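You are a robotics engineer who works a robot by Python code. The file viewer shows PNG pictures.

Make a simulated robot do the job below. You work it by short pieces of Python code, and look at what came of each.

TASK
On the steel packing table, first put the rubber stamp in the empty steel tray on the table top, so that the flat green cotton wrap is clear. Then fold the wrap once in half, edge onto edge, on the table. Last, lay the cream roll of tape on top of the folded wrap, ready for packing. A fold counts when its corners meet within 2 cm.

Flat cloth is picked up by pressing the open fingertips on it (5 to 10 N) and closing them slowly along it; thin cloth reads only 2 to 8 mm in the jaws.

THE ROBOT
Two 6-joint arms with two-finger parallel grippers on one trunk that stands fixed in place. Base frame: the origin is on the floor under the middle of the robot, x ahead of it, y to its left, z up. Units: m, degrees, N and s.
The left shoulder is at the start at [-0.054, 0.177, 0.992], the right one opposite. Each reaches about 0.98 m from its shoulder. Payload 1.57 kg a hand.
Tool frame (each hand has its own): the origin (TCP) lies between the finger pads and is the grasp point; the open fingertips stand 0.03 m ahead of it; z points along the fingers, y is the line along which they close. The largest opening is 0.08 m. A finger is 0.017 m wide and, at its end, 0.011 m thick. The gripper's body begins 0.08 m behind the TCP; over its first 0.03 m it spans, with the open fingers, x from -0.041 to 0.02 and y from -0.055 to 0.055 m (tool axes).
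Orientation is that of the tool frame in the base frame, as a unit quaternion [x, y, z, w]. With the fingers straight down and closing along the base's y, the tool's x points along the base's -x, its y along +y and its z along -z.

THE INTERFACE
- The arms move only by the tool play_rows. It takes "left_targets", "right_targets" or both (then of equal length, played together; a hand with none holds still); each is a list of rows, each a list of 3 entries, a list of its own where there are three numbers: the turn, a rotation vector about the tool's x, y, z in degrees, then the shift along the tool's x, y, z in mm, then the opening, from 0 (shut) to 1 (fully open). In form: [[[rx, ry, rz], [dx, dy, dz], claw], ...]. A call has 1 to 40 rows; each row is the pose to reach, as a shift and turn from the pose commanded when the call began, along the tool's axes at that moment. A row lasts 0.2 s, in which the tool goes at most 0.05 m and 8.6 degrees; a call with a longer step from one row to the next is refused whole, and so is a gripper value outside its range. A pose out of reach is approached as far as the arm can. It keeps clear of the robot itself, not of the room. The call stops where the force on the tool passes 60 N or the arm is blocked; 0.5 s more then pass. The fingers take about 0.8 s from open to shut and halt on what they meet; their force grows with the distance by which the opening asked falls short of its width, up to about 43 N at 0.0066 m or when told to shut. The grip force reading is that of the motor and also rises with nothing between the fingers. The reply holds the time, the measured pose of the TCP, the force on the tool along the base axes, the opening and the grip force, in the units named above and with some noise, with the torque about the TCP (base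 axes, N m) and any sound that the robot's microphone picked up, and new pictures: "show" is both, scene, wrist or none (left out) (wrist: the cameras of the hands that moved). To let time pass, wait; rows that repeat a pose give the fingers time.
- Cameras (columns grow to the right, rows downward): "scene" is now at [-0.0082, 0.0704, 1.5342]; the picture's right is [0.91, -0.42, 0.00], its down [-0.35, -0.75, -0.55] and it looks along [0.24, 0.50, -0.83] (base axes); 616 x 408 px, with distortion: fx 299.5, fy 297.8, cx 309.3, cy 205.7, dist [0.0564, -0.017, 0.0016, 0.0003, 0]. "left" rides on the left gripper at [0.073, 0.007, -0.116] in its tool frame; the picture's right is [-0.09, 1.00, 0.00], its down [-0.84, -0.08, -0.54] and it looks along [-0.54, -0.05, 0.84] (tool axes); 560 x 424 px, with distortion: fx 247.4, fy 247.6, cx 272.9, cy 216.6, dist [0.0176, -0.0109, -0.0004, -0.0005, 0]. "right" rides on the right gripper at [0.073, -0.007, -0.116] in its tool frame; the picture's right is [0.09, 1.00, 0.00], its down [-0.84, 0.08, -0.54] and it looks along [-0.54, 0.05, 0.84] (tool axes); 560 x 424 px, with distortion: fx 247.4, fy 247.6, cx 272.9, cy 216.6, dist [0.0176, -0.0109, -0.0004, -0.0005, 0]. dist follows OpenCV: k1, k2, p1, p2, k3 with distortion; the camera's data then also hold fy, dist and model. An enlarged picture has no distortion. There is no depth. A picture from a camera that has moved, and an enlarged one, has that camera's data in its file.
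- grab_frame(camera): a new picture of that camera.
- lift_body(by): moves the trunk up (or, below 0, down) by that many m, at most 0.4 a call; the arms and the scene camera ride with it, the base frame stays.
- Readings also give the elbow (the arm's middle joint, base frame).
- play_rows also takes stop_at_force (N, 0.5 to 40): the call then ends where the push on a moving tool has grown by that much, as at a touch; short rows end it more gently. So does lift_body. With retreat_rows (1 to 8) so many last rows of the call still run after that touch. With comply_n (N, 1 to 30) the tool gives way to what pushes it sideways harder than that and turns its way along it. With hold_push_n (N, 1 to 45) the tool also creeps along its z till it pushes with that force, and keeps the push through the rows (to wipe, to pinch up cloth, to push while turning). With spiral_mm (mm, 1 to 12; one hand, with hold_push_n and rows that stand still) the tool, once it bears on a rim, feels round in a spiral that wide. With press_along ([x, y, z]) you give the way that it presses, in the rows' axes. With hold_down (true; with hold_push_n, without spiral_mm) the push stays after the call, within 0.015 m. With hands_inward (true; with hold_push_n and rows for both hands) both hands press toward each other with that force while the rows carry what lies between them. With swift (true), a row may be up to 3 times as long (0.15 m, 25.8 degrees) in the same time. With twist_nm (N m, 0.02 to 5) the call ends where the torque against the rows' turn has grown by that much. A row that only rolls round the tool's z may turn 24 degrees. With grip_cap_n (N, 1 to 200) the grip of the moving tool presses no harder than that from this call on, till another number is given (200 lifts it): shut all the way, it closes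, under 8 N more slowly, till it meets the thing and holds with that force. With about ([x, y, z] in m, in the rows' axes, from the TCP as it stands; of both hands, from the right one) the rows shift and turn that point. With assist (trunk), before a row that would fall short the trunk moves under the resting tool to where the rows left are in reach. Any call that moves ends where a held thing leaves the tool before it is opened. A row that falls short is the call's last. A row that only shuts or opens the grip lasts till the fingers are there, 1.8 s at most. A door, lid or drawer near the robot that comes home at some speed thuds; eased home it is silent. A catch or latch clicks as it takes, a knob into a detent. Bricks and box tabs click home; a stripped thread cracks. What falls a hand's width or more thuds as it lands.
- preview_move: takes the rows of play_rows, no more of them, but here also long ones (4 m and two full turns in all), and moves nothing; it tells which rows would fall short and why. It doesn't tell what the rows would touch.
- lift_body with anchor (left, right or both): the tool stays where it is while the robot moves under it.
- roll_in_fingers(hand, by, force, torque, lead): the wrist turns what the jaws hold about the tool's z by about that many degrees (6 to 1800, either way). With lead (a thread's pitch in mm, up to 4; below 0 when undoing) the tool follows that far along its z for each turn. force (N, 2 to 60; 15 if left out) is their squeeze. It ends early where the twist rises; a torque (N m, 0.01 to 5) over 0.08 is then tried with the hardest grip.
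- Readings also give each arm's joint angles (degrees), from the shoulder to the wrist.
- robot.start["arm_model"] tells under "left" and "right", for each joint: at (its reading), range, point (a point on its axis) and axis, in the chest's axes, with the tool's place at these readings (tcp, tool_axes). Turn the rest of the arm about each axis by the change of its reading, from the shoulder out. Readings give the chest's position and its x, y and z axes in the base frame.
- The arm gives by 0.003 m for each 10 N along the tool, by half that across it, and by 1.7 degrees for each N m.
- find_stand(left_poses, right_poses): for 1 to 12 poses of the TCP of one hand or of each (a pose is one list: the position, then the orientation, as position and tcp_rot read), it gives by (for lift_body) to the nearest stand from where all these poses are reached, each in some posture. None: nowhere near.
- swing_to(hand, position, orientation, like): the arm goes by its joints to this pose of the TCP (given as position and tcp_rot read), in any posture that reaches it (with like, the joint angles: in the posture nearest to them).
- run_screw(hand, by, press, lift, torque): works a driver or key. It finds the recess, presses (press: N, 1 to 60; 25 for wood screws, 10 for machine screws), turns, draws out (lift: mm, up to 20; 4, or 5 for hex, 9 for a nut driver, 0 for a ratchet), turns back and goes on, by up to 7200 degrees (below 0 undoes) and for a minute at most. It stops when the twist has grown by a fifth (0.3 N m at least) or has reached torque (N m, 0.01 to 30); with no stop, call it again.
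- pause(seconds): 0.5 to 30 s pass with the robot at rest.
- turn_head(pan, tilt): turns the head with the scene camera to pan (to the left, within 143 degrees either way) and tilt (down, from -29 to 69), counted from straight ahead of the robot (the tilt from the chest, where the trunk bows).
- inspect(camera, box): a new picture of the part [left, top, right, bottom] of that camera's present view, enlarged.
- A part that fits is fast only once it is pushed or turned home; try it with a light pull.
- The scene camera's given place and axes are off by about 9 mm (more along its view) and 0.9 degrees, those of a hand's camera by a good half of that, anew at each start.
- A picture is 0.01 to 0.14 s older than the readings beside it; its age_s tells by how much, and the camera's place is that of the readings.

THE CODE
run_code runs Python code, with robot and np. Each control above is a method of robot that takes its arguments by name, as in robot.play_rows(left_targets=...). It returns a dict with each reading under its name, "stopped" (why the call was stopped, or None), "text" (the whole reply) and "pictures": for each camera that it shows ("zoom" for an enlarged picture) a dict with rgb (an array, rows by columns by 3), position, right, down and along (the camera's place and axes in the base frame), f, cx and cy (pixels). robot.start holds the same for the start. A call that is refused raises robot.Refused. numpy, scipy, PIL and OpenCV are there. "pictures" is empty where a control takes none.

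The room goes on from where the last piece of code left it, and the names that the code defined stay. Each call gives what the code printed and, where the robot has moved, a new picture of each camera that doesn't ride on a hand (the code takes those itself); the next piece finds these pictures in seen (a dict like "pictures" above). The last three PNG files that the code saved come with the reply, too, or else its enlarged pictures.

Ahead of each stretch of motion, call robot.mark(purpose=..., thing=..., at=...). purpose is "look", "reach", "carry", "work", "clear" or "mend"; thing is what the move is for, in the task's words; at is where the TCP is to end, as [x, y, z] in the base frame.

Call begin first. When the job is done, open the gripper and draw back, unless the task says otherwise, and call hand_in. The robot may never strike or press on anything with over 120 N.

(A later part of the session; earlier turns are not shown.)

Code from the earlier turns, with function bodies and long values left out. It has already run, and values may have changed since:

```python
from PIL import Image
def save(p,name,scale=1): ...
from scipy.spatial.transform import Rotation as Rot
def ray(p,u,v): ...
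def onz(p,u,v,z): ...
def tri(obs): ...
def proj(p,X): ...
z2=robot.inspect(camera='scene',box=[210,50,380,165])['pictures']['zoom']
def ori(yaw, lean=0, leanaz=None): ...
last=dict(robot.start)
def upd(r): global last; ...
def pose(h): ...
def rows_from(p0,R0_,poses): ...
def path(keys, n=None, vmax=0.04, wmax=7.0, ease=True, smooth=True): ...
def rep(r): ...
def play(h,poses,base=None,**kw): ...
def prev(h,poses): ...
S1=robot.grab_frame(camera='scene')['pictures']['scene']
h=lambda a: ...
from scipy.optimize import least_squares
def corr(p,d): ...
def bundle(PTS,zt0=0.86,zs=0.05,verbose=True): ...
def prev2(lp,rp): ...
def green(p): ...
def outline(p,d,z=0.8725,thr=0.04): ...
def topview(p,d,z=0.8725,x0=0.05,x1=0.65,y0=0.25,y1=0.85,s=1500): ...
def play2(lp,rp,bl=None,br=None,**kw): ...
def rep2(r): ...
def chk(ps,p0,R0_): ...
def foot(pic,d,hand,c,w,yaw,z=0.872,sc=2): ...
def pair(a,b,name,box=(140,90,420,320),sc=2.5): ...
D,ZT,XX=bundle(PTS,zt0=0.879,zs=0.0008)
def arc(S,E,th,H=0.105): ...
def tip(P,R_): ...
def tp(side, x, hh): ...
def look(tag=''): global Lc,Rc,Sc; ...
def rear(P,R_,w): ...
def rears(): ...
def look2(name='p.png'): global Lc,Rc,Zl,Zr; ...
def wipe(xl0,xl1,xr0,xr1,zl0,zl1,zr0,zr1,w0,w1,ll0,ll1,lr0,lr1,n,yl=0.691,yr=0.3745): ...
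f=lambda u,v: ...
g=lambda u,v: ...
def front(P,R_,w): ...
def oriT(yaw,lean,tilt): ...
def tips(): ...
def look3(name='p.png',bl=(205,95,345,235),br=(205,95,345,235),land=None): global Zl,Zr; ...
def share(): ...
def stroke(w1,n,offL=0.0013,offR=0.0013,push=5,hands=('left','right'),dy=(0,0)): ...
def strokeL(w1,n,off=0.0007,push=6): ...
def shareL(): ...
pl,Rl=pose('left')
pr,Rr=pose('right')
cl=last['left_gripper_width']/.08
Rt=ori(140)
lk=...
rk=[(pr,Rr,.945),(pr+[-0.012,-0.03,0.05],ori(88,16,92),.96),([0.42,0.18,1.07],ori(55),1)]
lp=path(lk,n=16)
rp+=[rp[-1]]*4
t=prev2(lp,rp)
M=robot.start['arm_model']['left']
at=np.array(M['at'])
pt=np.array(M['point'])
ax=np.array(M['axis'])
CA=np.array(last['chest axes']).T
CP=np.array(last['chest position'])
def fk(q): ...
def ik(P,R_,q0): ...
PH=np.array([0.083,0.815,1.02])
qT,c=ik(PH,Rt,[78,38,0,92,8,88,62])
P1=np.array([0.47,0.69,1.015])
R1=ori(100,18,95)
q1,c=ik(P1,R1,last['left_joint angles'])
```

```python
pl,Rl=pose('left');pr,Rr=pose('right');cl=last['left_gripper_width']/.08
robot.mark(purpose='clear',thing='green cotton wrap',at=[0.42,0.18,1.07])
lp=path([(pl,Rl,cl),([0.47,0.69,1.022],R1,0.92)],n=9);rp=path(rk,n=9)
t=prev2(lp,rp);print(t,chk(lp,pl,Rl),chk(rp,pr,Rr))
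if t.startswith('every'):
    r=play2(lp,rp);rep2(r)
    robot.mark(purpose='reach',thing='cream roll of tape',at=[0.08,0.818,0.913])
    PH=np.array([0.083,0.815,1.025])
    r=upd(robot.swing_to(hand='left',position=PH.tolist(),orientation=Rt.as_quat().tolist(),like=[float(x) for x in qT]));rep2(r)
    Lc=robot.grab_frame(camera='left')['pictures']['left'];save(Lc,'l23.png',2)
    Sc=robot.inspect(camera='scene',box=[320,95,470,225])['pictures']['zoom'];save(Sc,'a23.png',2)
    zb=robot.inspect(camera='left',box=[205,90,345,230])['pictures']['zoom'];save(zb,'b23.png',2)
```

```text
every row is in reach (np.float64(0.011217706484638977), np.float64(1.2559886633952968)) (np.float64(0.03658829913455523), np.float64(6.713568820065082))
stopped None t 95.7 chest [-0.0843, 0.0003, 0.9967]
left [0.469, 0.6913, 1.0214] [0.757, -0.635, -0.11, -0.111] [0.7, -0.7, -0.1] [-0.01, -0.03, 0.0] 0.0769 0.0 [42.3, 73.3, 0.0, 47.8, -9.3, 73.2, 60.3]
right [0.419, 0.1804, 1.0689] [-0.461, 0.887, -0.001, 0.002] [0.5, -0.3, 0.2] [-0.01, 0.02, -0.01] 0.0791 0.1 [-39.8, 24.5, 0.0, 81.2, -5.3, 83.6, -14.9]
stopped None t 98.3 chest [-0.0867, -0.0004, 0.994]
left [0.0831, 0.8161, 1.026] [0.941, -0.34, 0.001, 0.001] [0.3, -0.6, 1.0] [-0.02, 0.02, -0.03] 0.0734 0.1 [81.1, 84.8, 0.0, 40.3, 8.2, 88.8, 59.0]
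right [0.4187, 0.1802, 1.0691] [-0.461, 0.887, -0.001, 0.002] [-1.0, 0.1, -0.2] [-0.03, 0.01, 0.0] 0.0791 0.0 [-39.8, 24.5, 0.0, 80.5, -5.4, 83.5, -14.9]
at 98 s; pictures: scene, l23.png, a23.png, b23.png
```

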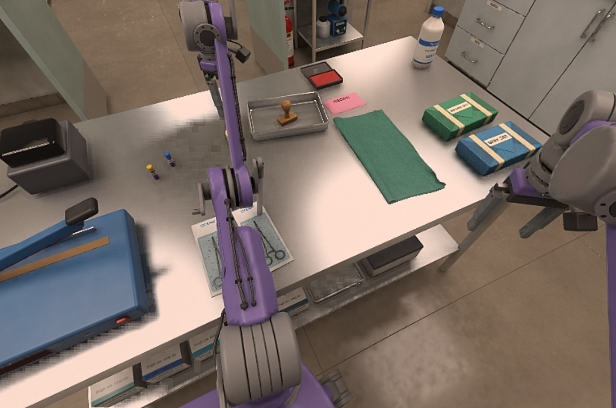

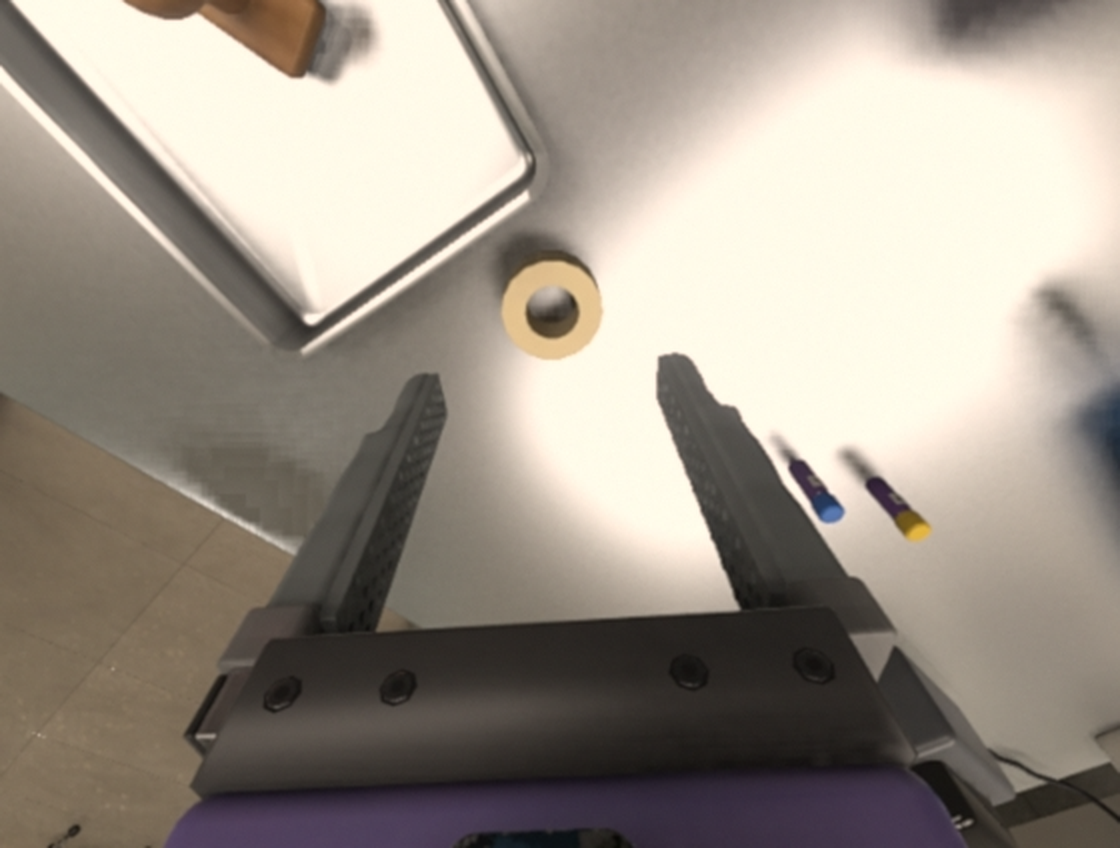

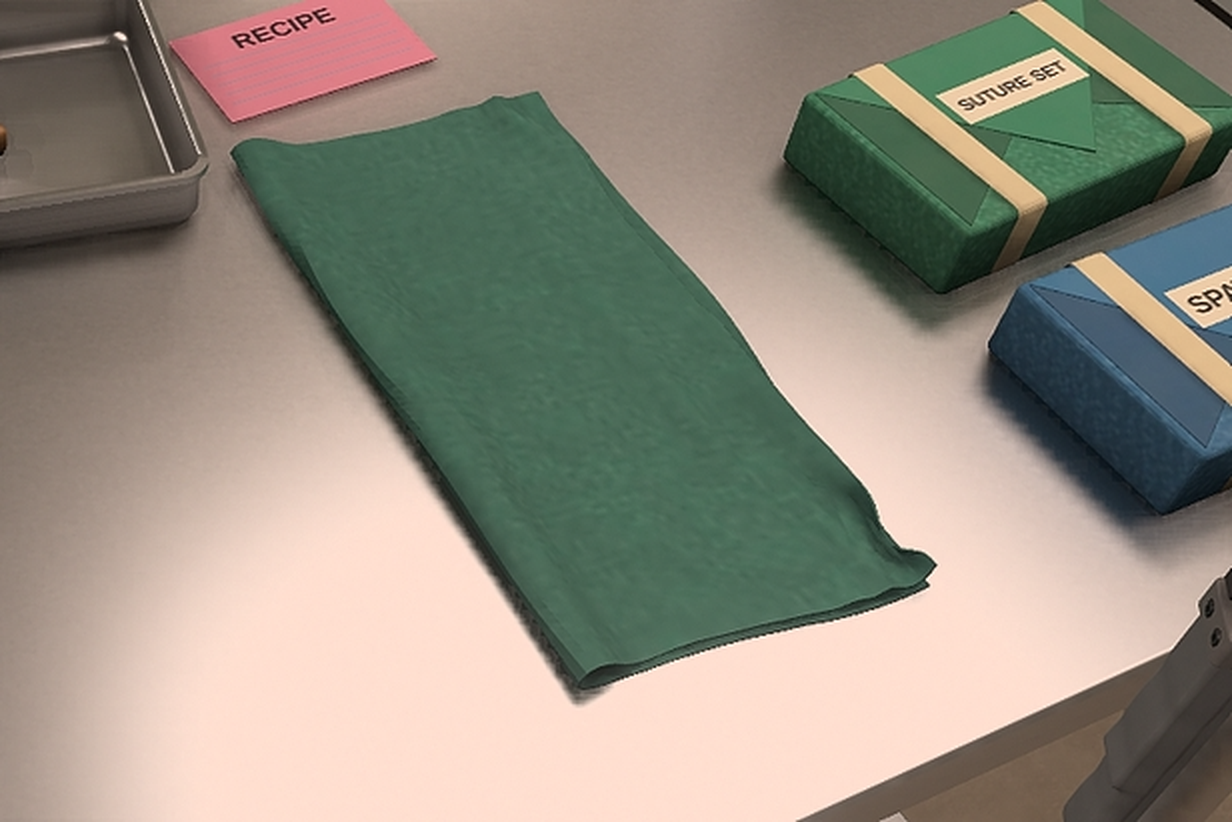

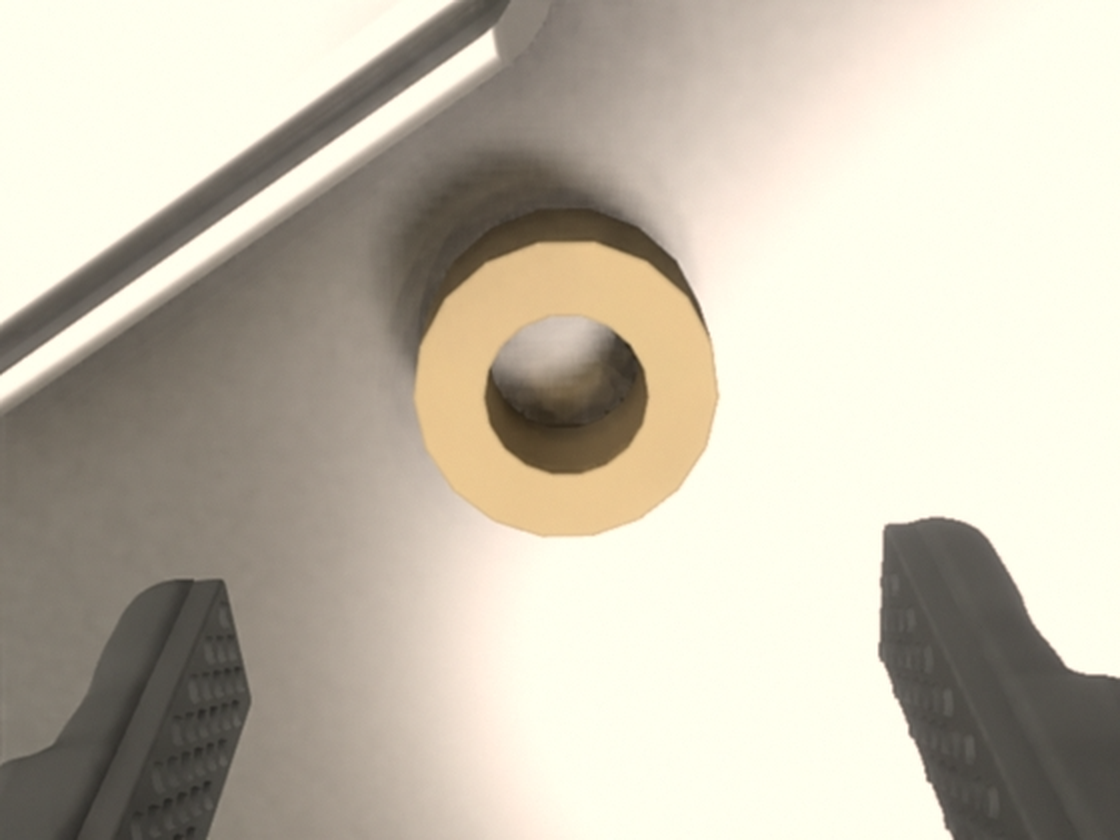

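```python
print(r['text']);print(qT)
qb=corr(zb,D['l'])
TC=onz(qb,*g(566.5,391),0.904);print('tape',TC,np.linalg.norm(onz(qb,*g(414,395),0.904)-onz(qb,*g(719,395),0.904)),tri([(qb,*g(566.5,391)),(corr(z2,D['s']),89.5,293)]))
print(prev('left',[([TC[0],TC[1],z],Rt,.9) for z in (1.0,0.97,0.94,0.914)]))
print(robot.find_stand(left_poses=[[float(TC[0]),float(TC[1]),0.914]+Rt.as_quat().tolist()]))
```

```text
time: 98.3
left_position: [0.0831, 0.8161, 1.026]
left_tcp_rot: [0.941, -0.34, 0.001, 0.001]
left_contact_force: [0.3, -0.6, 1.0]
left_torque: [-0.02, 0.02, -0.03]
left_gripper_width: 0.0734
left_finger_force: 0.1
left_joint angles: [81.1, 84.8, 0.0, 40.3, 8.2, 88.8, 59.0]
left_elbow: [0.0011, 0.5139, 1.0139]
right_position: [0.4187, 0.1802, 1.0691]
right_tcp_rot: [-0.461, 0.887, -0.001, 0.002]
right_contact_force: [-1.0, 0.1, -0.2]
right_torque: [-0.03, 0.01, 0.0]
right_gripper_width: 0.0791
right_finger_force: 0.0
right_joint angles: [-39.8, 24.5, 0.0, 80.5, -5.4, 83.5, -14.9]
right_elbow: [0.0982, -0.085, 1.2849]
trunk travel left (down, up): [-0.272, 0.055]
chest position: [-0.0867, -0.0004, 0.994]
chest axes: [[0.9896, 0.0, -0.144], [0.0, 1.0, 0.0], [0.144, 0.0, 0.9896]]
head pan, tilt: [64.9, 56.3]
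[80.9419 41.9748  0.     88.2726  8.0368 88.7246 58.9615]
tape [0.0796 0.8151 0.904 ] 0.05113125967993818 (array([0.0791, 0.8154, 0.9033]), [0.0004, 0.0004])
left hand would fall short: row 1, 2, 3, 4 (row 1: joint 2 at its end (1 is at the shoulder); short by 0.026 m and 1.0 degrees; another posture of the arm reaches the last pose; with assist the robot looks for a place from which the rows are in reach)
{'stopped': None, 'text': 'by: 0.0', 'by': 0.0, 'pictures': {}}
at 98 s; pictures: scene
```

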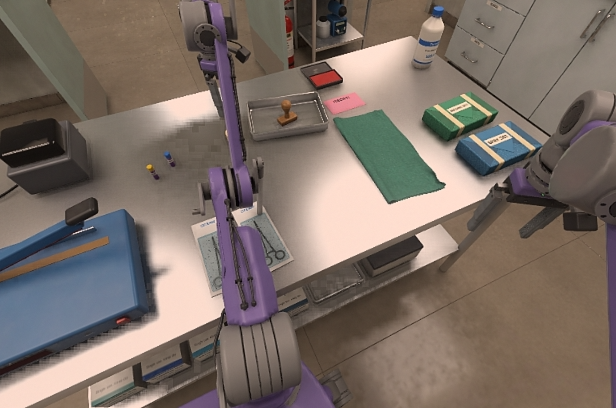

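```python
CA=np.array(last['chest axes']).T;CP=np.array(last['chest position'])
PH=np.array([0.0795,0.815,0.985]);qT,c=ik(PH,Rt,[78,38,0,92,8,88,62]);print(qT,c)
qa=np.array(last['left_joint angles'])
print(np.array([(lambda p,R_:p+R_.apply([0,0,0.03]))(*fk(qa+(qT-qa)*k)) for k in np.linspace(0,1,6)]))
robot.mark(purpose='mend',thing='cream roll of tape',at=PH.tolist())
try:
    r=upd(robot.swing_to(hand='left',position=PH.tolist(),orientation=Rt.as_quat().tolist(),like=[round(float(x),1) for x in qT]));rep2(r)
    zb=robot.inspect(camera='left',box=[205,100,345,240])['pictures']['zoom'];save(zb,'b24.png',2)
except robot.Refused as e: print('refused',e)
```

```text
[80.7413 42.3404  0.     93.7908  8.1748 88.6736 59.1568] 2.5746891421164166e-26
[[0.0812 0.8147 0.9952]
 [0.0882 0.8472 1.0021]
 [0.0916 0.864  1.0008]
 [0.0912 0.8644 0.9919]
 [0.0872 0.848  0.9762]
 [0.0795 0.815  0.955 ]]
stopped None t 101.3 chest [-0.0929, -0.0001, 0.9705]
left [0.0807, 0.8191, 0.9883] [0.94, -0.341, 0.001, 0.017] [-0.3, 0.8, 1.2] [-0.05, 0.01, 0.03] 0.0734 0.1 [80.8, 84.8, 0.0, 42.9, 8.9, 90.4, 59.1]
right [0.4187, 0.1803, 1.0694] [-0.461, 0.887, -0.001, 0.002] [-1.1, 1.1, 0.1] [0.0, -0.01, -0.02] 0.0791 0.2 [-40.0, 25.7, 0.0, 74.0, -6.0, 82.8, -14.6]
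at 101 s; pictures: scene, b24.png
```

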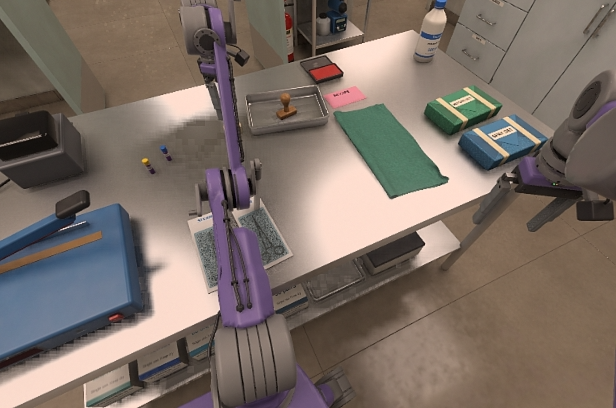

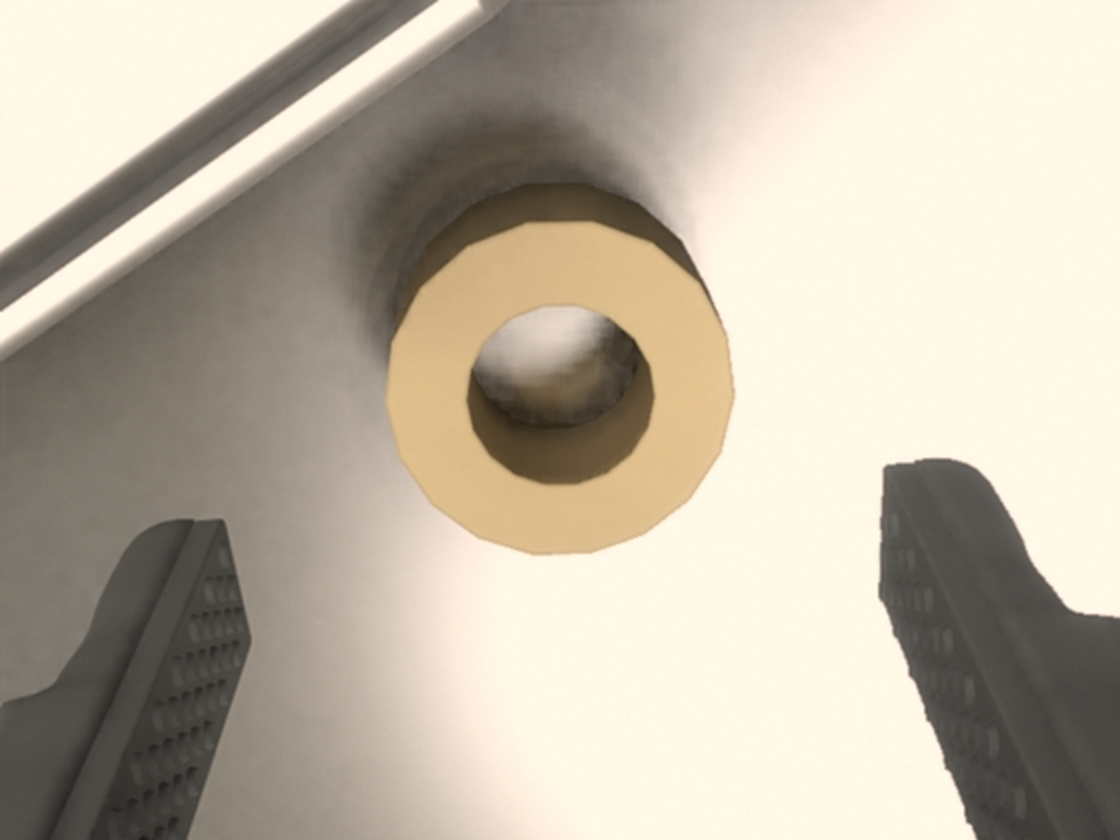

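```python
print(r['text'])
S3=robot.grab_frame(camera='scene')['pictures']['scene']
zs=robot.inspect(camera='scene',box=[160,150,320,310])['pictures']['zoom'];save(zs,'zs25.png',2)
a=topview(S3,D['s'],z=0.879,x0=-0.2,x1=0.2,y0=0.25,y1=0.65,s=1500);b=topview(seen['scene'],D['s'],z=0.879,x0=-0.2,x1=0.2,y0=0.25,y1=0.65,s=1500) if False else topview(S1,D['s'],z=0.879,x0=-0.2,x1=0.2,y0=0.25,y1=0.65,s=1500)
Image.fromarray(np.hstack([a,b])).save('t25.png')
Rc=robot.grab_frame(camera='right')['pictures']['right'];save(Rc,'r25.png',2)
```

```text
time: 101.3
left_position: [0.0807, 0.8191, 0.9883]
left_tcp_rot: [0.94, -0.341, 0.001, 0.017]
left_contact_force: [-0.3, 0.8, 1.2]
left_torque: [-0.05, 0.01, 0.03]
left_gripper_width: 0.0734
left_finger_force: 0.1
left_joint angles: [80.8, 84.8, 0.0, 42.9, 8.9, 90.4, 59.1]
left_elbow: [-0.0049, 0.5143, 0.9905]
right_position: [0.4187, 0.1803, 1.0694]
right_tcp_rot: [-0.461, 0.887, -0.001, 0.002]
right_contact_force: [-1.1, 1.1, 0.1]
right_torque: [0.0, -0.01, -0.02]
right_gripper_width: 0.0791
right_finger_force: 0.2
right_joint angles: [-40.0, 25.7, 0.0, 74.0, -6.0, 82.8, -14.6]
right_elbow: [0.0959, -0.0822, 1.2512]
trunk travel left (down, up): [-0.25, 0.078]
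chest position: [-0.0929, -0.0001, 0.9705]
chest axes: [[0.987, 0.0, -0.1604], [0.0, 1.0, 0.0], [0.1604, 0.0, 0.987]]
head pan, tilt: [64.9, 56.3]
at 101 s; pictures: zs25.png, t25.png, r25.png
```

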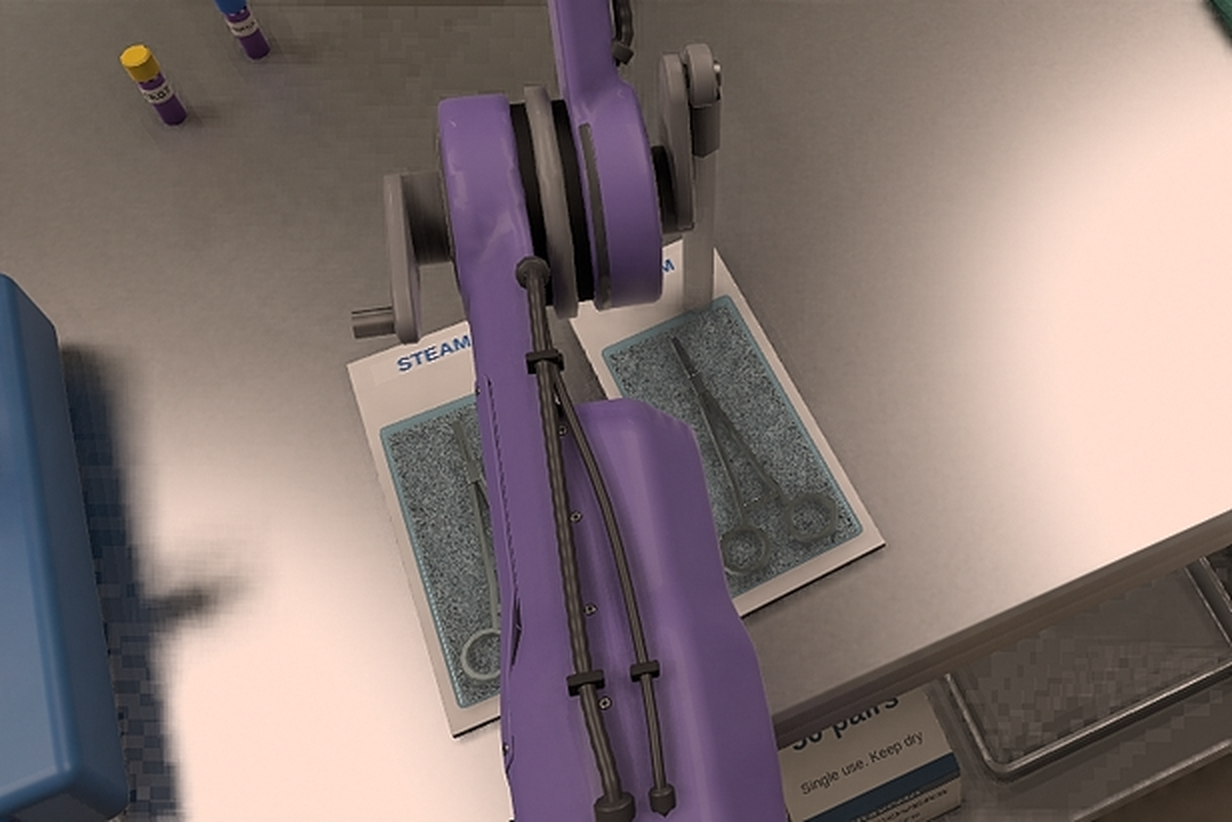

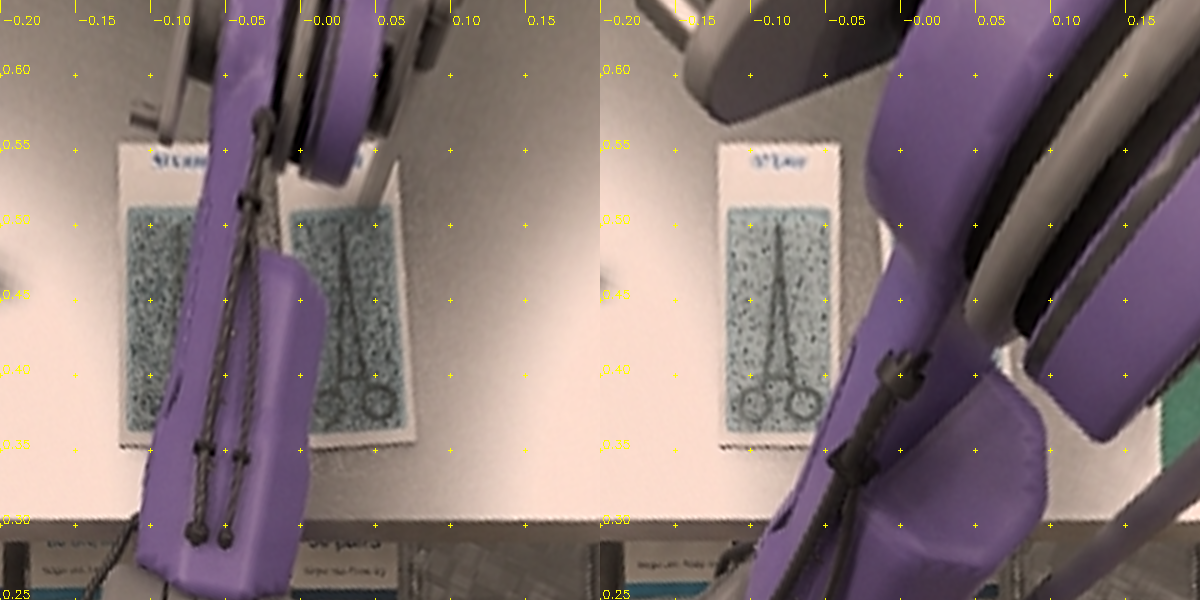

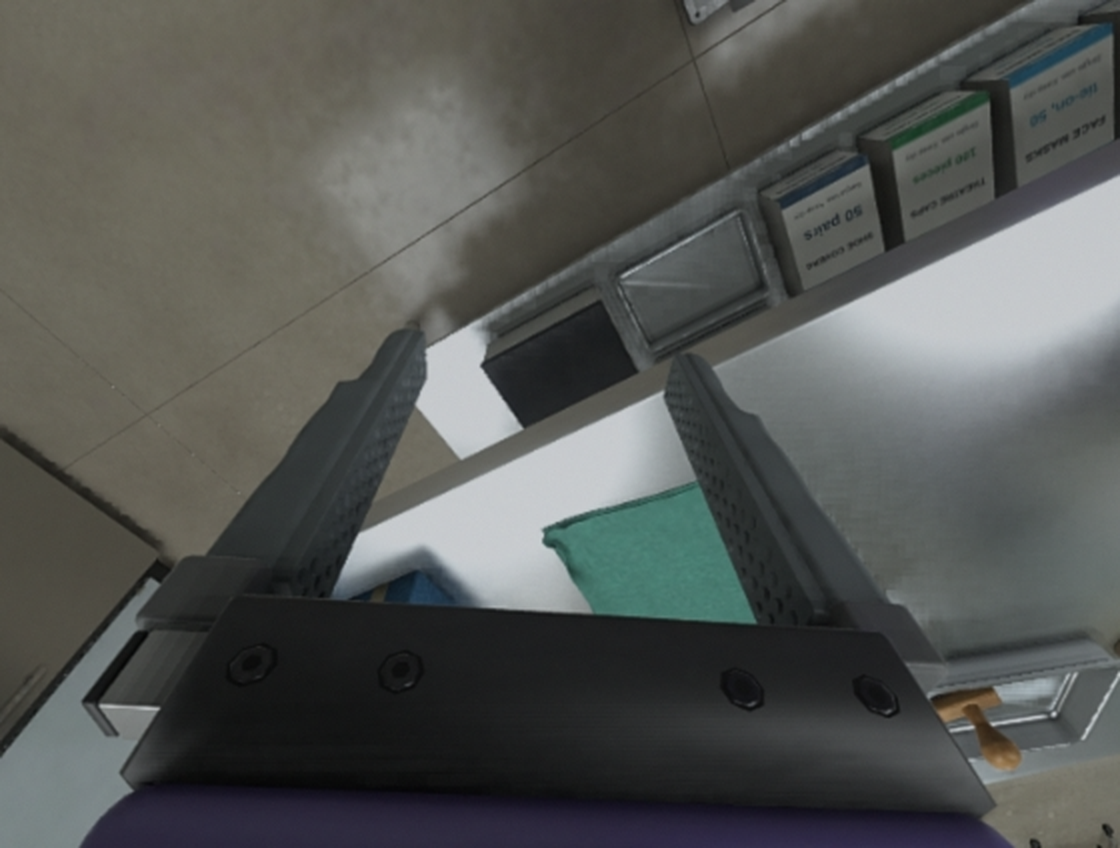

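```python
CA=np.array(last['chest axes']).T;CP=np.array(last['chest position'])
q0=np.array(last['left_joint angles']);print(fk(q0)[0],last['left_position'])
def st(th,ex=0):
    q=q0.copy();q[1]=q[3]=th;q[5]=88.7;q[4]=9.2;p,_=fk(q)
    a=np.radians(q0[0]);t=np.radians(th);d=CA@np.array([np.sin(t)*np.cos(a),np.sin(t)*np.sin(a),np.cos(t)])
    return p+d*ex
for th in (58,60,62,64,66,68): print(th,st(th))
G=np.array([0.0795,0.815,0.914])
for ex in (-0.001,0.002,0.006):
  for a,b in ((60,65),(65,60),(62,62)):
    ks=[st(a,-0.012),st(a,ex)]+[st(t,ex) for t in np.linspace(a,b,4)[1:]]+[st(b,-0.004),st(b,-0.015),[0.082,0.83,0.98],G]
    print(ex,a,b,prev('left',[(k,Rt,.9) for k in ks])[:170])
```

```text
[0.0807 0.8185 0.9887] [0.0807, 0.8191, 0.9883]
58 [0.0971 0.827  1.074 ]
60 [0.0958 0.8387 1.0542]
62 [0.0943 0.8497 1.034 ]
64 [0.0927 0.8601 1.0135]
66 [0.0909 0.8697 0.9926]
68 [0.0889 0.8786 0.9715]
-0.001 60 65 every row is in reach
-0.001 65 60 every row is in reach
-0.001 62 62 every row is in reach
0.002 60 65 left hand would fall short: row 2, 3, 4, 5, 9 (row 2: the arm is stretched; short by 0.005 m and 0.0 degrees; another posture of the arm reaches the last pose; with assis
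0.002 65 60 left hand would fall short: row 2, 3, 4, 5 (row 2: the arm is stretched; short by 0.004 m and 0.0 degrees; another posture of the arm reaches the last pose; with assist t
0.002 62 62 left hand would fall short: row 2, 3, 4, 5 (row 2: the arm is stretched; short by 0.004 m and 0.0 degrees; another posture of the arm reaches the last pose; with assist t
0.006 60 65 left hand would fall short: row 2, 3, 4, 5 (row 2: the arm is stretched; short by 0.009 m and 0.0 degrees; another posture of the arm reaches the last pose; with assist t
0.006 65 60 left hand would fall short: row 2, 3, 4, 5, 8, 9 (row 2: the arm is stretched; short by 0.008 m and 0.0 degrees; another posture of the arm reaches the last pose; with as
0.006 62 62 left hand would fall short: row 2, 3, 4, 5 (row 2: the arm is stretched; short by 0.008 m and 0.0 degrees; another posture of the arm reaches the last pose; with assist t
at 101 s; pictures: scene
```

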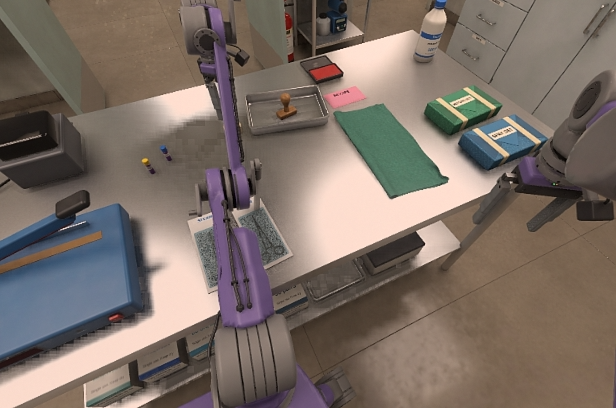

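```python
robot.mark(purpose='mend',thing='cream roll of tape',at=st(64,-0.006).tolist())
pl,Rl=pose('left')
ks=[pl+(st(62,-0.012)-pl)*0.3,pl+(st(62,-0.012)-pl)*0.7,st(62,-0.012),st(62,-0.005),st(62,-0.001),st(62,0.001),st(62.7,0.001),st(63.4,0.0),st(64,-0.002),st(64,-0.006)]
r=play('left',[(k,Rt,.92) for k in ks]);rep2(r)
```

```text
stopped None t 105.4 chest [-0.0897, -0.0002, 0.9762]
left [0.0947, 0.8492, 1.0337] [0.94, -0.342, 0.0, -0.001] [0.1, 0.1, -0.4] [-0.05, 0.02, 0.02] 0.0734 0.1 [80.9, 70.1, 0.0, 54.2, 9.0, 88.5, 59.0]
right [0.4192, 0.1805, 1.0693] [-0.461, 0.887, 0.0, 0.001] [1.5, 1.4, 0.4] [0.03, 0.06, 0.0] 0.0791 0.0 [-40.0, 25.3, 0.0, 75.7, -5.8, 83.0, -14.7]
at 105 s; pictures: scene
```

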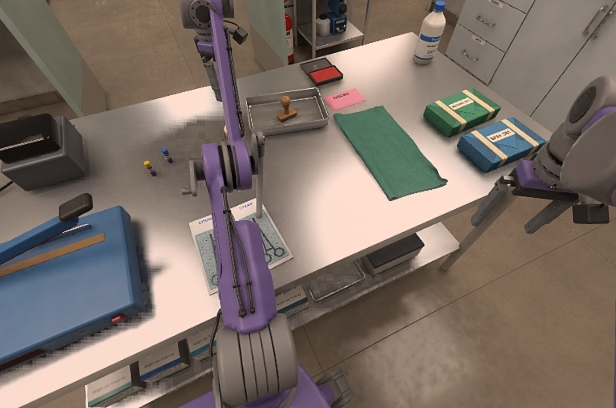

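```python
print(r['text'])
CA=np.array(last['chest axes']).T;CP=np.array(last['chest position']);q0=np.array(last['left_joint angles'])
print(fk(q0)[0],st(62),st(64),st(66))
pl,Rl=pose('left')
for d in (0.003,0.006,0.009,0.012,0.016):
    a=np.radians(q0[0]);t=np.radians(62.5);dv=CA@np.array([np.sin(t)*np.cos(a),np.sin(t)*np.sin(a),np.cos(t)])
    print(d,prev('left',[(pl+dv*d,Rl,.92)])[:110],'|',prev('left',[(pl+dv*d,Rl,.92),([0.082,0.83,0.98],Rt,.92),(G,Rt,.92)])[:110])
print(prev('left',[([0.082,0.83,0.98],Rt,.92),(G,Rt,.92)]))
```

```text
time: 105.4
left_position: [0.0947, 0.8492, 1.0337]
left_tcp_rot: [0.94, -0.342, 0.0, -0.001]
left_contact_force: [0.1, 0.1, -0.4]
left_torque: [-0.05, 0.02, 0.02]
left_gripper_width: 0.0734
left_finger_force: 0.1
left_joint angles: [80.9, 70.1, 0.0, 54.2, 9.0, 88.5, 59.0]
left_elbow: [0.0079, 0.4969, 1.0773]
left hand out of reach, approached as far as the arm can: row 7 (row 7: the arm is stretched; short by 0.008 m and 0.0 degrees)
right_position: [0.4192, 0.1805, 1.0693]
right_tcp_rot: [-0.461, 0.887, 0.0, 0.001]
right_contact_force: [1.5, 1.4, 0.4]
right_torque: [0.03, 0.06, 0.0]
right_gripper_width: 0.0791
right_finger_force: 0.0
right_joint angles: [-40.0, 25.3, 0.0, 75.7, -5.8, 83.0, -14.7]
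right_elbow: [0.096, -0.082, 1.2614]
left joints allow a turn about the tool's z of: [230.0, -110.0]
trunk travel left (down, up): [-0.253, 0.075]
chest position: [-0.0897, -0.0002, 0.9762]
chest axes: [[0.9874, -0.0001, -0.1581], [0.0001, 1.0, 0.0], [0.1581, 0.0, 0.9874]]
head pan, tilt: [64.9, 56.3]
[0.0939 0.8477 1.0328] [0.0963 0.8499 1.0403] [0.0947 0.8602 1.0198] [0.0929 0.8698 0.999 ]
0.003 every row is in reach | left hand would fall short: row 2, 3 (row 2: joint 2 at its end (1 is at the shoulder); short by 0.012 m and 0
0.006 every row is in reach | every row is in reach
0.009 left hand would fall short: row 1 (row 1: the arm is stretched; short by 0.004 m and 0.0 degrees; the last pos | left hand would fall short: row 1 (row 1: the arm is stretched; short by 0.004 m and 0.0 degrees; another post
0.012 left hand would fall short: row 1 (row 1: the arm is stretched; short by 0.007 m and 0.0 degrees; the last pos | left hand would fall short: row 1 (row 1: the arm is stretched; short by 0.007 m and 0.0 degrees; another post
0.016 left hand would fall short: row 1 (row 1: the arm is stretched; short by 0.011 m and 0.0 degrees; the last pos | left hand would fall short: row 1 (row 1: the arm is stretched; short by 0.011 m and 0.0 degrees; another post
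left hand would fall short: row 1, 2 (row 1: joint 2 at its end (1 is at the shoulder); short by 0.013 m and 0.0 degrees; another posture of the arm reaches the last pose; with assist the robot looks for a place from which the rows are in reach)
at 105 s; pictures: scene
```

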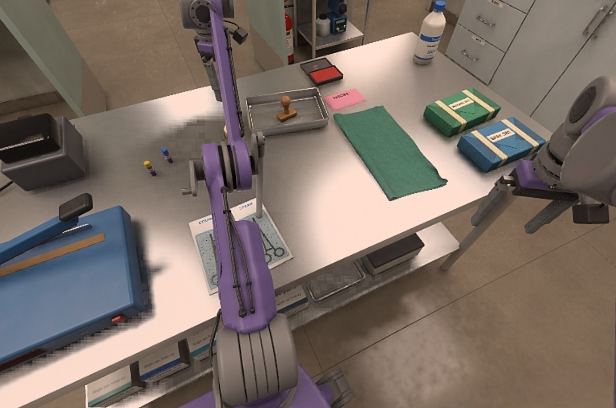

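```python
PH=np.array([0.0795,0.815,0.952]);qT,c=ik(PH,Rt,[78,38,0,92,8,88,62]);print(qT,c)
print(np.array([(lambda p,R_:p+R_.apply([0,0,0.03]))(*fk(q0+(qT-q0)*k)) for k in np.linspace(0,1,6)]))
robot.mark(purpose='mend',thing='cream roll of tape',at=PH.tolist())
try:
    r=upd(robot.swing_to(hand='left',position=PH.tolist(),orientation=Rt.as_quat().tolist(),like=[round(float(x),1) for x in qT]));print(r['text'])
    zb=robot.inspect(camera='left',box=[205,100,345,240])['pictures']['zoom'];save(zb,'b26.png',2)
except robot.Refused as e: print('refused',e)
```

```text
[80.5677 42.5942  0.     95.9016  8.9778 88.516  59.3144] 1.736990136194419e-26
[[0.094  0.8477 1.0028]
 [0.0951 0.8589 0.9937]
 [0.0942 0.8613 0.9804]
 [0.0912 0.8549 0.9635]
 [0.0863 0.8394 0.9438]
 [0.0795 0.815  0.922 ]]
time: 108.0
left_position: [0.0822, 0.8221, 0.9571]
left_tcp_rot: [0.939, -0.342, 0.001, 0.019]
left_contact_force: [-0.2, 0.8, 1.1]
left_torque: [-0.02, 0.0, 0.01]
left_gripper_width: 0.0734
left_finger_force: 0.1
left_joint angles: [80.4, 84.8, 0.0, 43.8, 9.5, 90.6, 59.4]
left_elbow: [-0.0096, 0.5153, 0.9587]
right_position: [0.419, 0.1776, 1.07]
right_tcp_rot: [-0.461, 0.887, -0.001, 0.002]
right_contact_force: [0.4, -0.2, 1.3]
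right_torque: [0.01, 0.02, -0.02]
right_gripper_width: 0.0791
right_finger_force: 0.1
right_joint angles: [-40.3, 27.6, 0.0, 66.8, -6.5, 82.3, -14.3]
right_elbow: [0.1018, -0.0726, 1.2162]
trunk travel left (down, up): [-0.223, 0.104]
chest position: [-0.0983, -0.0012, 0.9443]
chest axes: [[0.9849, 0.0, -0.1733], [0.0, 1.0, 0.0], [0.1733, 0.0, 0.9849]]
head pan, tilt: [64.9, 56.3]
at 108 s; pictures: scene, b26.png
```

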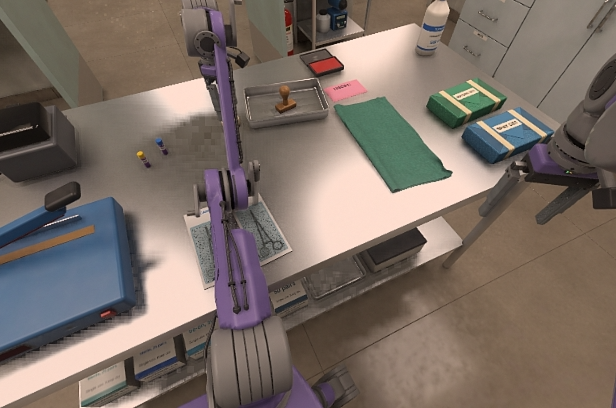

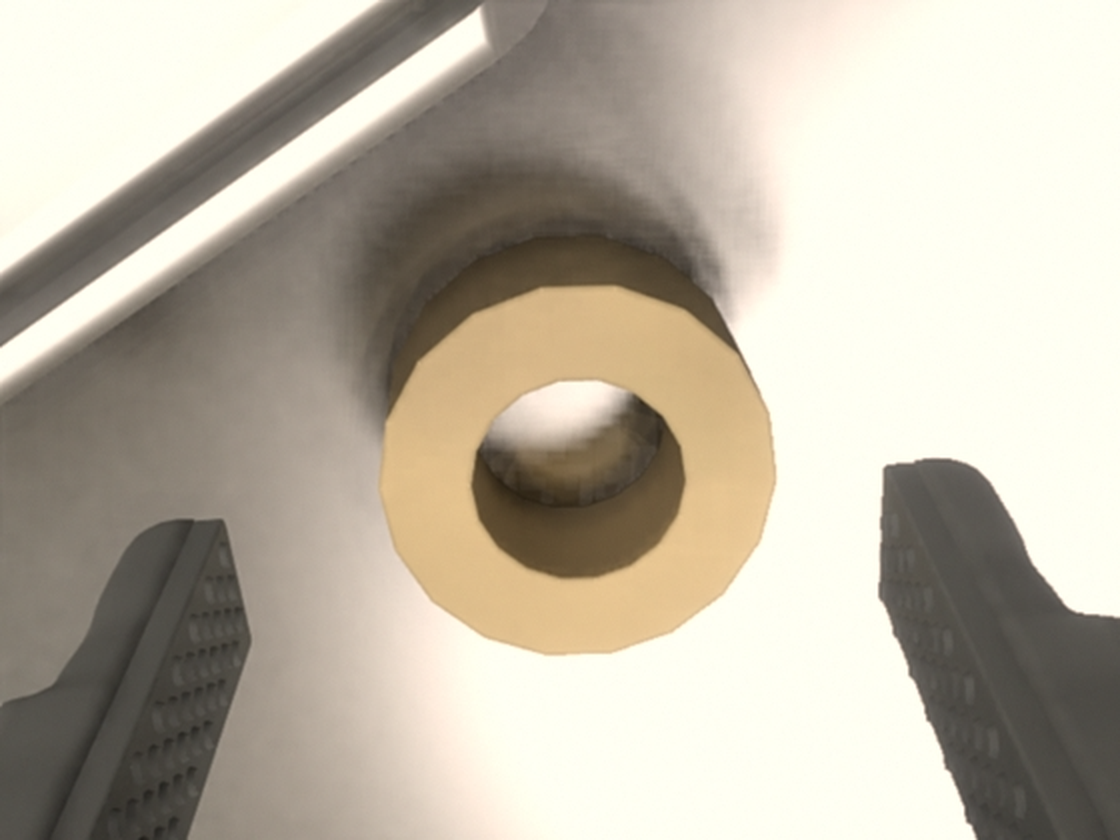

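```python
robot.mark(purpose='mend',thing='cream roll of tape',at=[0.095,0.86,1.035])
r=upd(robot.lift_body(by=0.053));rep2(r)
CA=np.array(last['chest axes']).T;CP=np.array(last['chest position']);q0=np.array(last['left_joint angles'])
pl,Rl=pose('left');bias=pl-fk(q0)[0];print(bias)
G=np.array([0.0795,0.815,0.914])
for th in (65,66,67):
  for ex in (0.002,0.003,0.004,0.005,0.006):
    T_=st(th,ex)+bias
    ks=[pl+(T_-pl)*k for k in (0.3,0.6,0.8,0.92,1)]
    t=prev('left',[(k,Rt,.92) for k in ks]+[(T_+(G-T_)*k,Rt,.92) for k in (0.05,0.1,0.2,0.4,0.7,1)])
    print(th,ex,T_,t[:120])
```

```text
stopped None t 109.2 chest [-0.0879, 0.0003, 0.9882]
left [0.0828, 0.82, 1.0114] [0.94, -0.342, 0.005, 0.021] [0.2, -0.1, 0.4] [0.03, -0.04, -0.01] 0.0734 0.0 [80.9, 83.7, 0.0, 44.1, 8.5, 91.1, 58.9]
right [0.4194, 0.1784, 1.1229] [-0.461, 0.887, -0.001, 0.002] [-0.8, -0.6, 0.9] [-0.01, 0.0, 0.01] 0.0791 0.0 [-40.3, 26.9, 0.0, 68.0, -5.6, 83.4, -14.4]
[-0.0005 -0.0008  0.0007]
65 0.002 [0.0951 0.8666 1.0248] left hand would fall short: row 9, 10, 11 (row 9: joint 2 at its end (1 is at the shoulder); short by 0.007 m and 0.0 de
65 0.003 [0.0953 0.8675 1.0252] every row is in reach
65 0.004 [0.0955 0.8684 1.0256] left hand would fall short: row 5 (row 5: the arm is stretched; short by 0.004 m and 0.0 degrees; another posture of the
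65 0.005 [0.0957 0.8693 1.026 ] left hand would fall short: row 5 (row 5: the arm is stretched; short by 0.005 m and 0.0 degrees; another posture of the
65 0.006 [0.0959 0.8702 1.0264] left hand would fall short: row 5 (row 5: the arm is stretched; short by 0.006 m and 0.0 degrees; another posture of the
66 0.002 [0.0943 0.8713 1.0143] every row is in reach
66 0.003 [0.0945 0.8722 1.0146] every row is in reach
66 0.004 [0.0947 0.8731 1.015 ] left hand would fall short: row 5 (row 5: the arm is stretched; short by 0.004 m and 0.0 degrees; another posture of the
66 0.005 [0.0949 0.874  1.0154] left hand would fall short: row 5 (row 5: the arm is stretched; short by 0.005 m and 0.0 degrees; another posture of the
66 0.006 [0.0951 0.8749 1.0158] left hand would fall short: row 5 (row 5: the arm is stretched; short by 0.006 m and 0.0 degrees; another posture of the
67 0.002 [0.0934 0.8759 1.0037] every row is in reach
67 0.003 [0.0936 0.8768 1.004 ] left hand would fall short: row 5 (row 5: the arm is stretched; short by 0.003 m and 0.0 degrees; another posture of the
67 0.004 [0.0938 0.8777 1.0044] left hand would fall short: row 5 (row 5: the arm is stretched; short by 0.004 m and 0.0 degrees; another posture of the
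67 0.005 [0.094  0.8786 1.0048] left hand would fall short: row 5 (row 5: the arm is stretched; short by 0.005 m and 0.0 degrees; another posture of the
67 0.006 [0.0942 0.8795 1.0051] left hand would fall short: row 5 (row 5: the arm is stretched; short by 0.006 m and 0.0 degrees; another posture of the
at 109 s; pictures: scene
```

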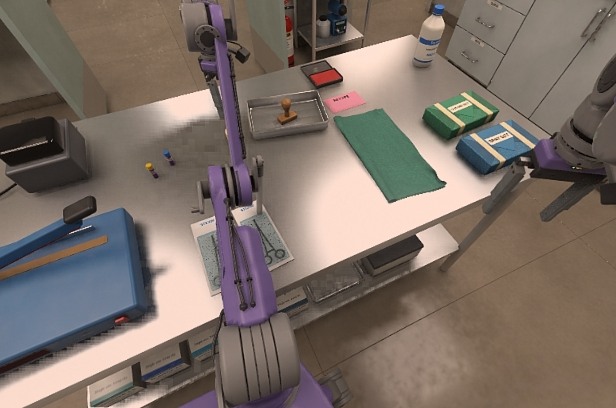

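```python
print(last.keys())
print(last['text'])
r=robot.grab_frame(camera='scene'); save(r['pictures']['scene'],'s.png',2)
r2=robot.grab_frame(camera='left'); save(r2['pictures']['left'],'l.png',2)
```

```text
dict_keys(['stopped', 'text', 'time', 'left_position', 'left_tcp_rot', 'left_contact_force', 'left_torque', 'left_gripper_width', 'left_finger_force', 'left_joint angles', 'left_elbow', 'right_position', 'right_tcp_rot', 'right_contact_force', 'right_torque', 'right_gripper_width', 'right_finger_force', 'right_joint angles', 'right_elbow', 'trunk travel left (down, up)', 'chest position', 'chest axes', 'head pan, tilt', 'pictures', 'arm_model', "left joints allow a turn about the tool's z of", 'left_mean force', 'right_mean force', 'stopped in row 6 (left hand)', "right joints allow a turn about the tool's z of", 'stopped in row 6 (right hand)', 'left hand out of reach, approached as far as the arm can'])
time: 0.0
left_position: [0.3877, 0.402, 1.1565]
left_tcp_rot: [0.0, 1.0, 0.001, 0.0]
left_contact_force: [-0.4, -0.1, 0.0]
left_torque: [-0.02, 0.03, 0.01]
left_gripper_width: 0.08
left_finger_force: 0.1
left_joint angles: [30.4, 7.7, 0.0, 71.0, 4.1, 82.9, -30.6]
left_elbow: [0.0333, 0.2011, 1.3235]
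right_position: [0.4142, 0.0171, 1.1525]
right_tcp_rot: [0.0, 1.0, 0.0, 0.0]
right_contact_force: [0.1, -0.2, -1.5]
right_torque: [0.03, -0.01, 0.03]
right_gripper_width: 0.0798
right_finger_force: 0.1
right_joint angles: [-25.4, 8.9, 0.0, 70.9, -3.5, 82.6, 25.6]
right_elbow: [0.0404, -0.1551, 1.3197]
trunk travel left (down, up): [-0.275, 0.053]
chest position: [-0.0846, -0.0001, 0.9975]
chest axes: [[0.9899, 0.0, -0.1418], [0.0, 1.0, 0.0], [0.1418, 0.0, 0.9899]]
head pan, tilt: [64.9, 56.3]
at 109 s; pictures: s.png, l.png
```

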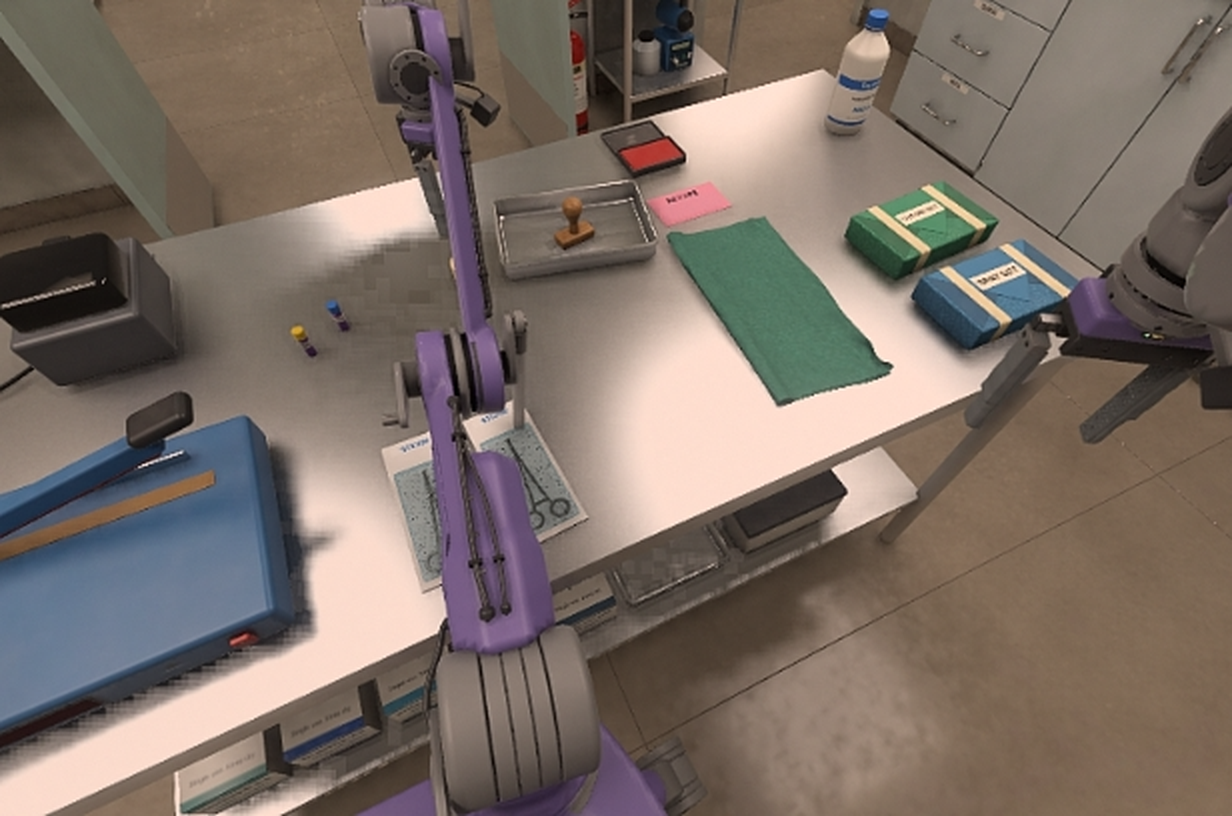

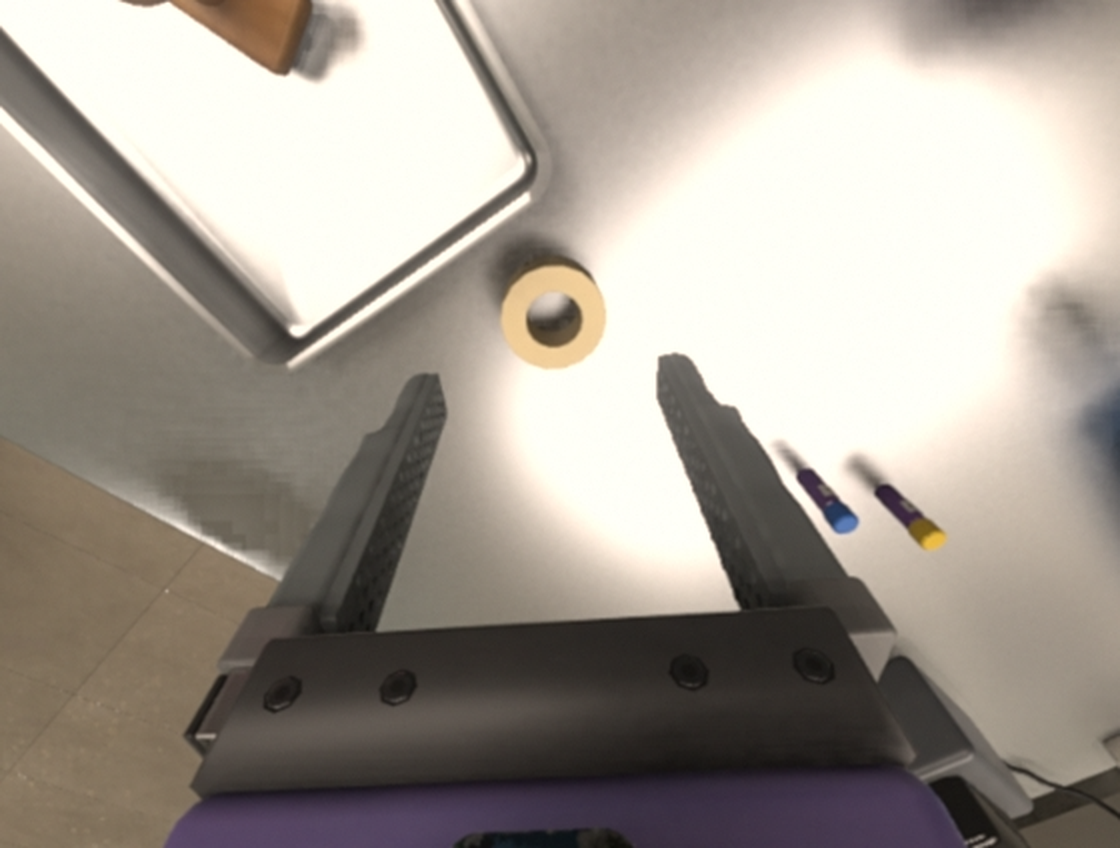

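```python
for k in ('left_position','left_tcp_rot','left_joint angles','left_elbow','chest position','chest axes','trunk travel left (down, up)','left_gripper_width'): print(k,last[k])
print(pl,Rl.as_quat(),bias,q0,CP,G)
for th,ex in [(66,0.002),(66,0.003),(66,0.004)]:
    T_=st(th,ex)+bias
    ks=[pl+(T_-pl)*k for k in (0.3,0.6,0.8,0.92,1)]+[T_+(G-T_)*k for k in (0.05,0.1,0.2,0.4,0.7,1)]
    print(th,ex,T_.round(4),prev('left',[(k,Rl,0.92) for k in ks]))
```

```text
left_position [0.0828, 0.82, 1.0114]
left_tcp_rot [0.94, -0.342, 0.005, 0.021]
left_joint angles [80.9, 83.7, 0.0, 44.1, 8.5, 91.1, 58.9]
left_elbow [0.003, 0.5105, 1.0143]
chest position [-0.0879, 0.0003, 0.9882]
chest axes [[0.9891, 0.0, -0.1474], [0.0, 1.0, -0.0002], [0.1474, 0.0002, 0.9891]]
trunk travel left (down, up) [-0.268, 0.06]
left_gripper_width 0.0734
[0.0828 0.82   1.0114] [ 0.9395 -0.3418  0.005   0.021 ] [-0.0005 -0.0008  0.0007] [80.9 83.7  0.  44.1  8.5 91.1 58.9] [-0.0879  0.0003  0.9882] [0.0795 0.815  0.914 ]
66 0.002 [0.0943 0.8713 1.0143] left hand would fall short: row 4, 5, 6 (row 4: the arm is stretched; short by 0.007 m and 0.0 degrees; another posture of the arm reaches the last pose; with assist the robot looks for a place from which the rows are in reach)
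66 0.003 [0.0945 0.8722 1.0146] left hand would fall short: row 4, 5, 6 (row 4: the arm is stretched; short by 0.008 m and 0.0 degrees; another posture of the arm reaches the last pose; with assist the robot looks for a place from which the rows are in reach)
66 0.004 [0.0947 0.8731 1.015 ] left hand would fall short: row 4, 5, 6, 7 (row 4: the arm is stretched; short by 0.009 m and 0.0 degrees; another posture of the arm reaches the last pose; with assist the robot looks for a place from which the rows are in reach)
at 109 s; pictures: scene
```

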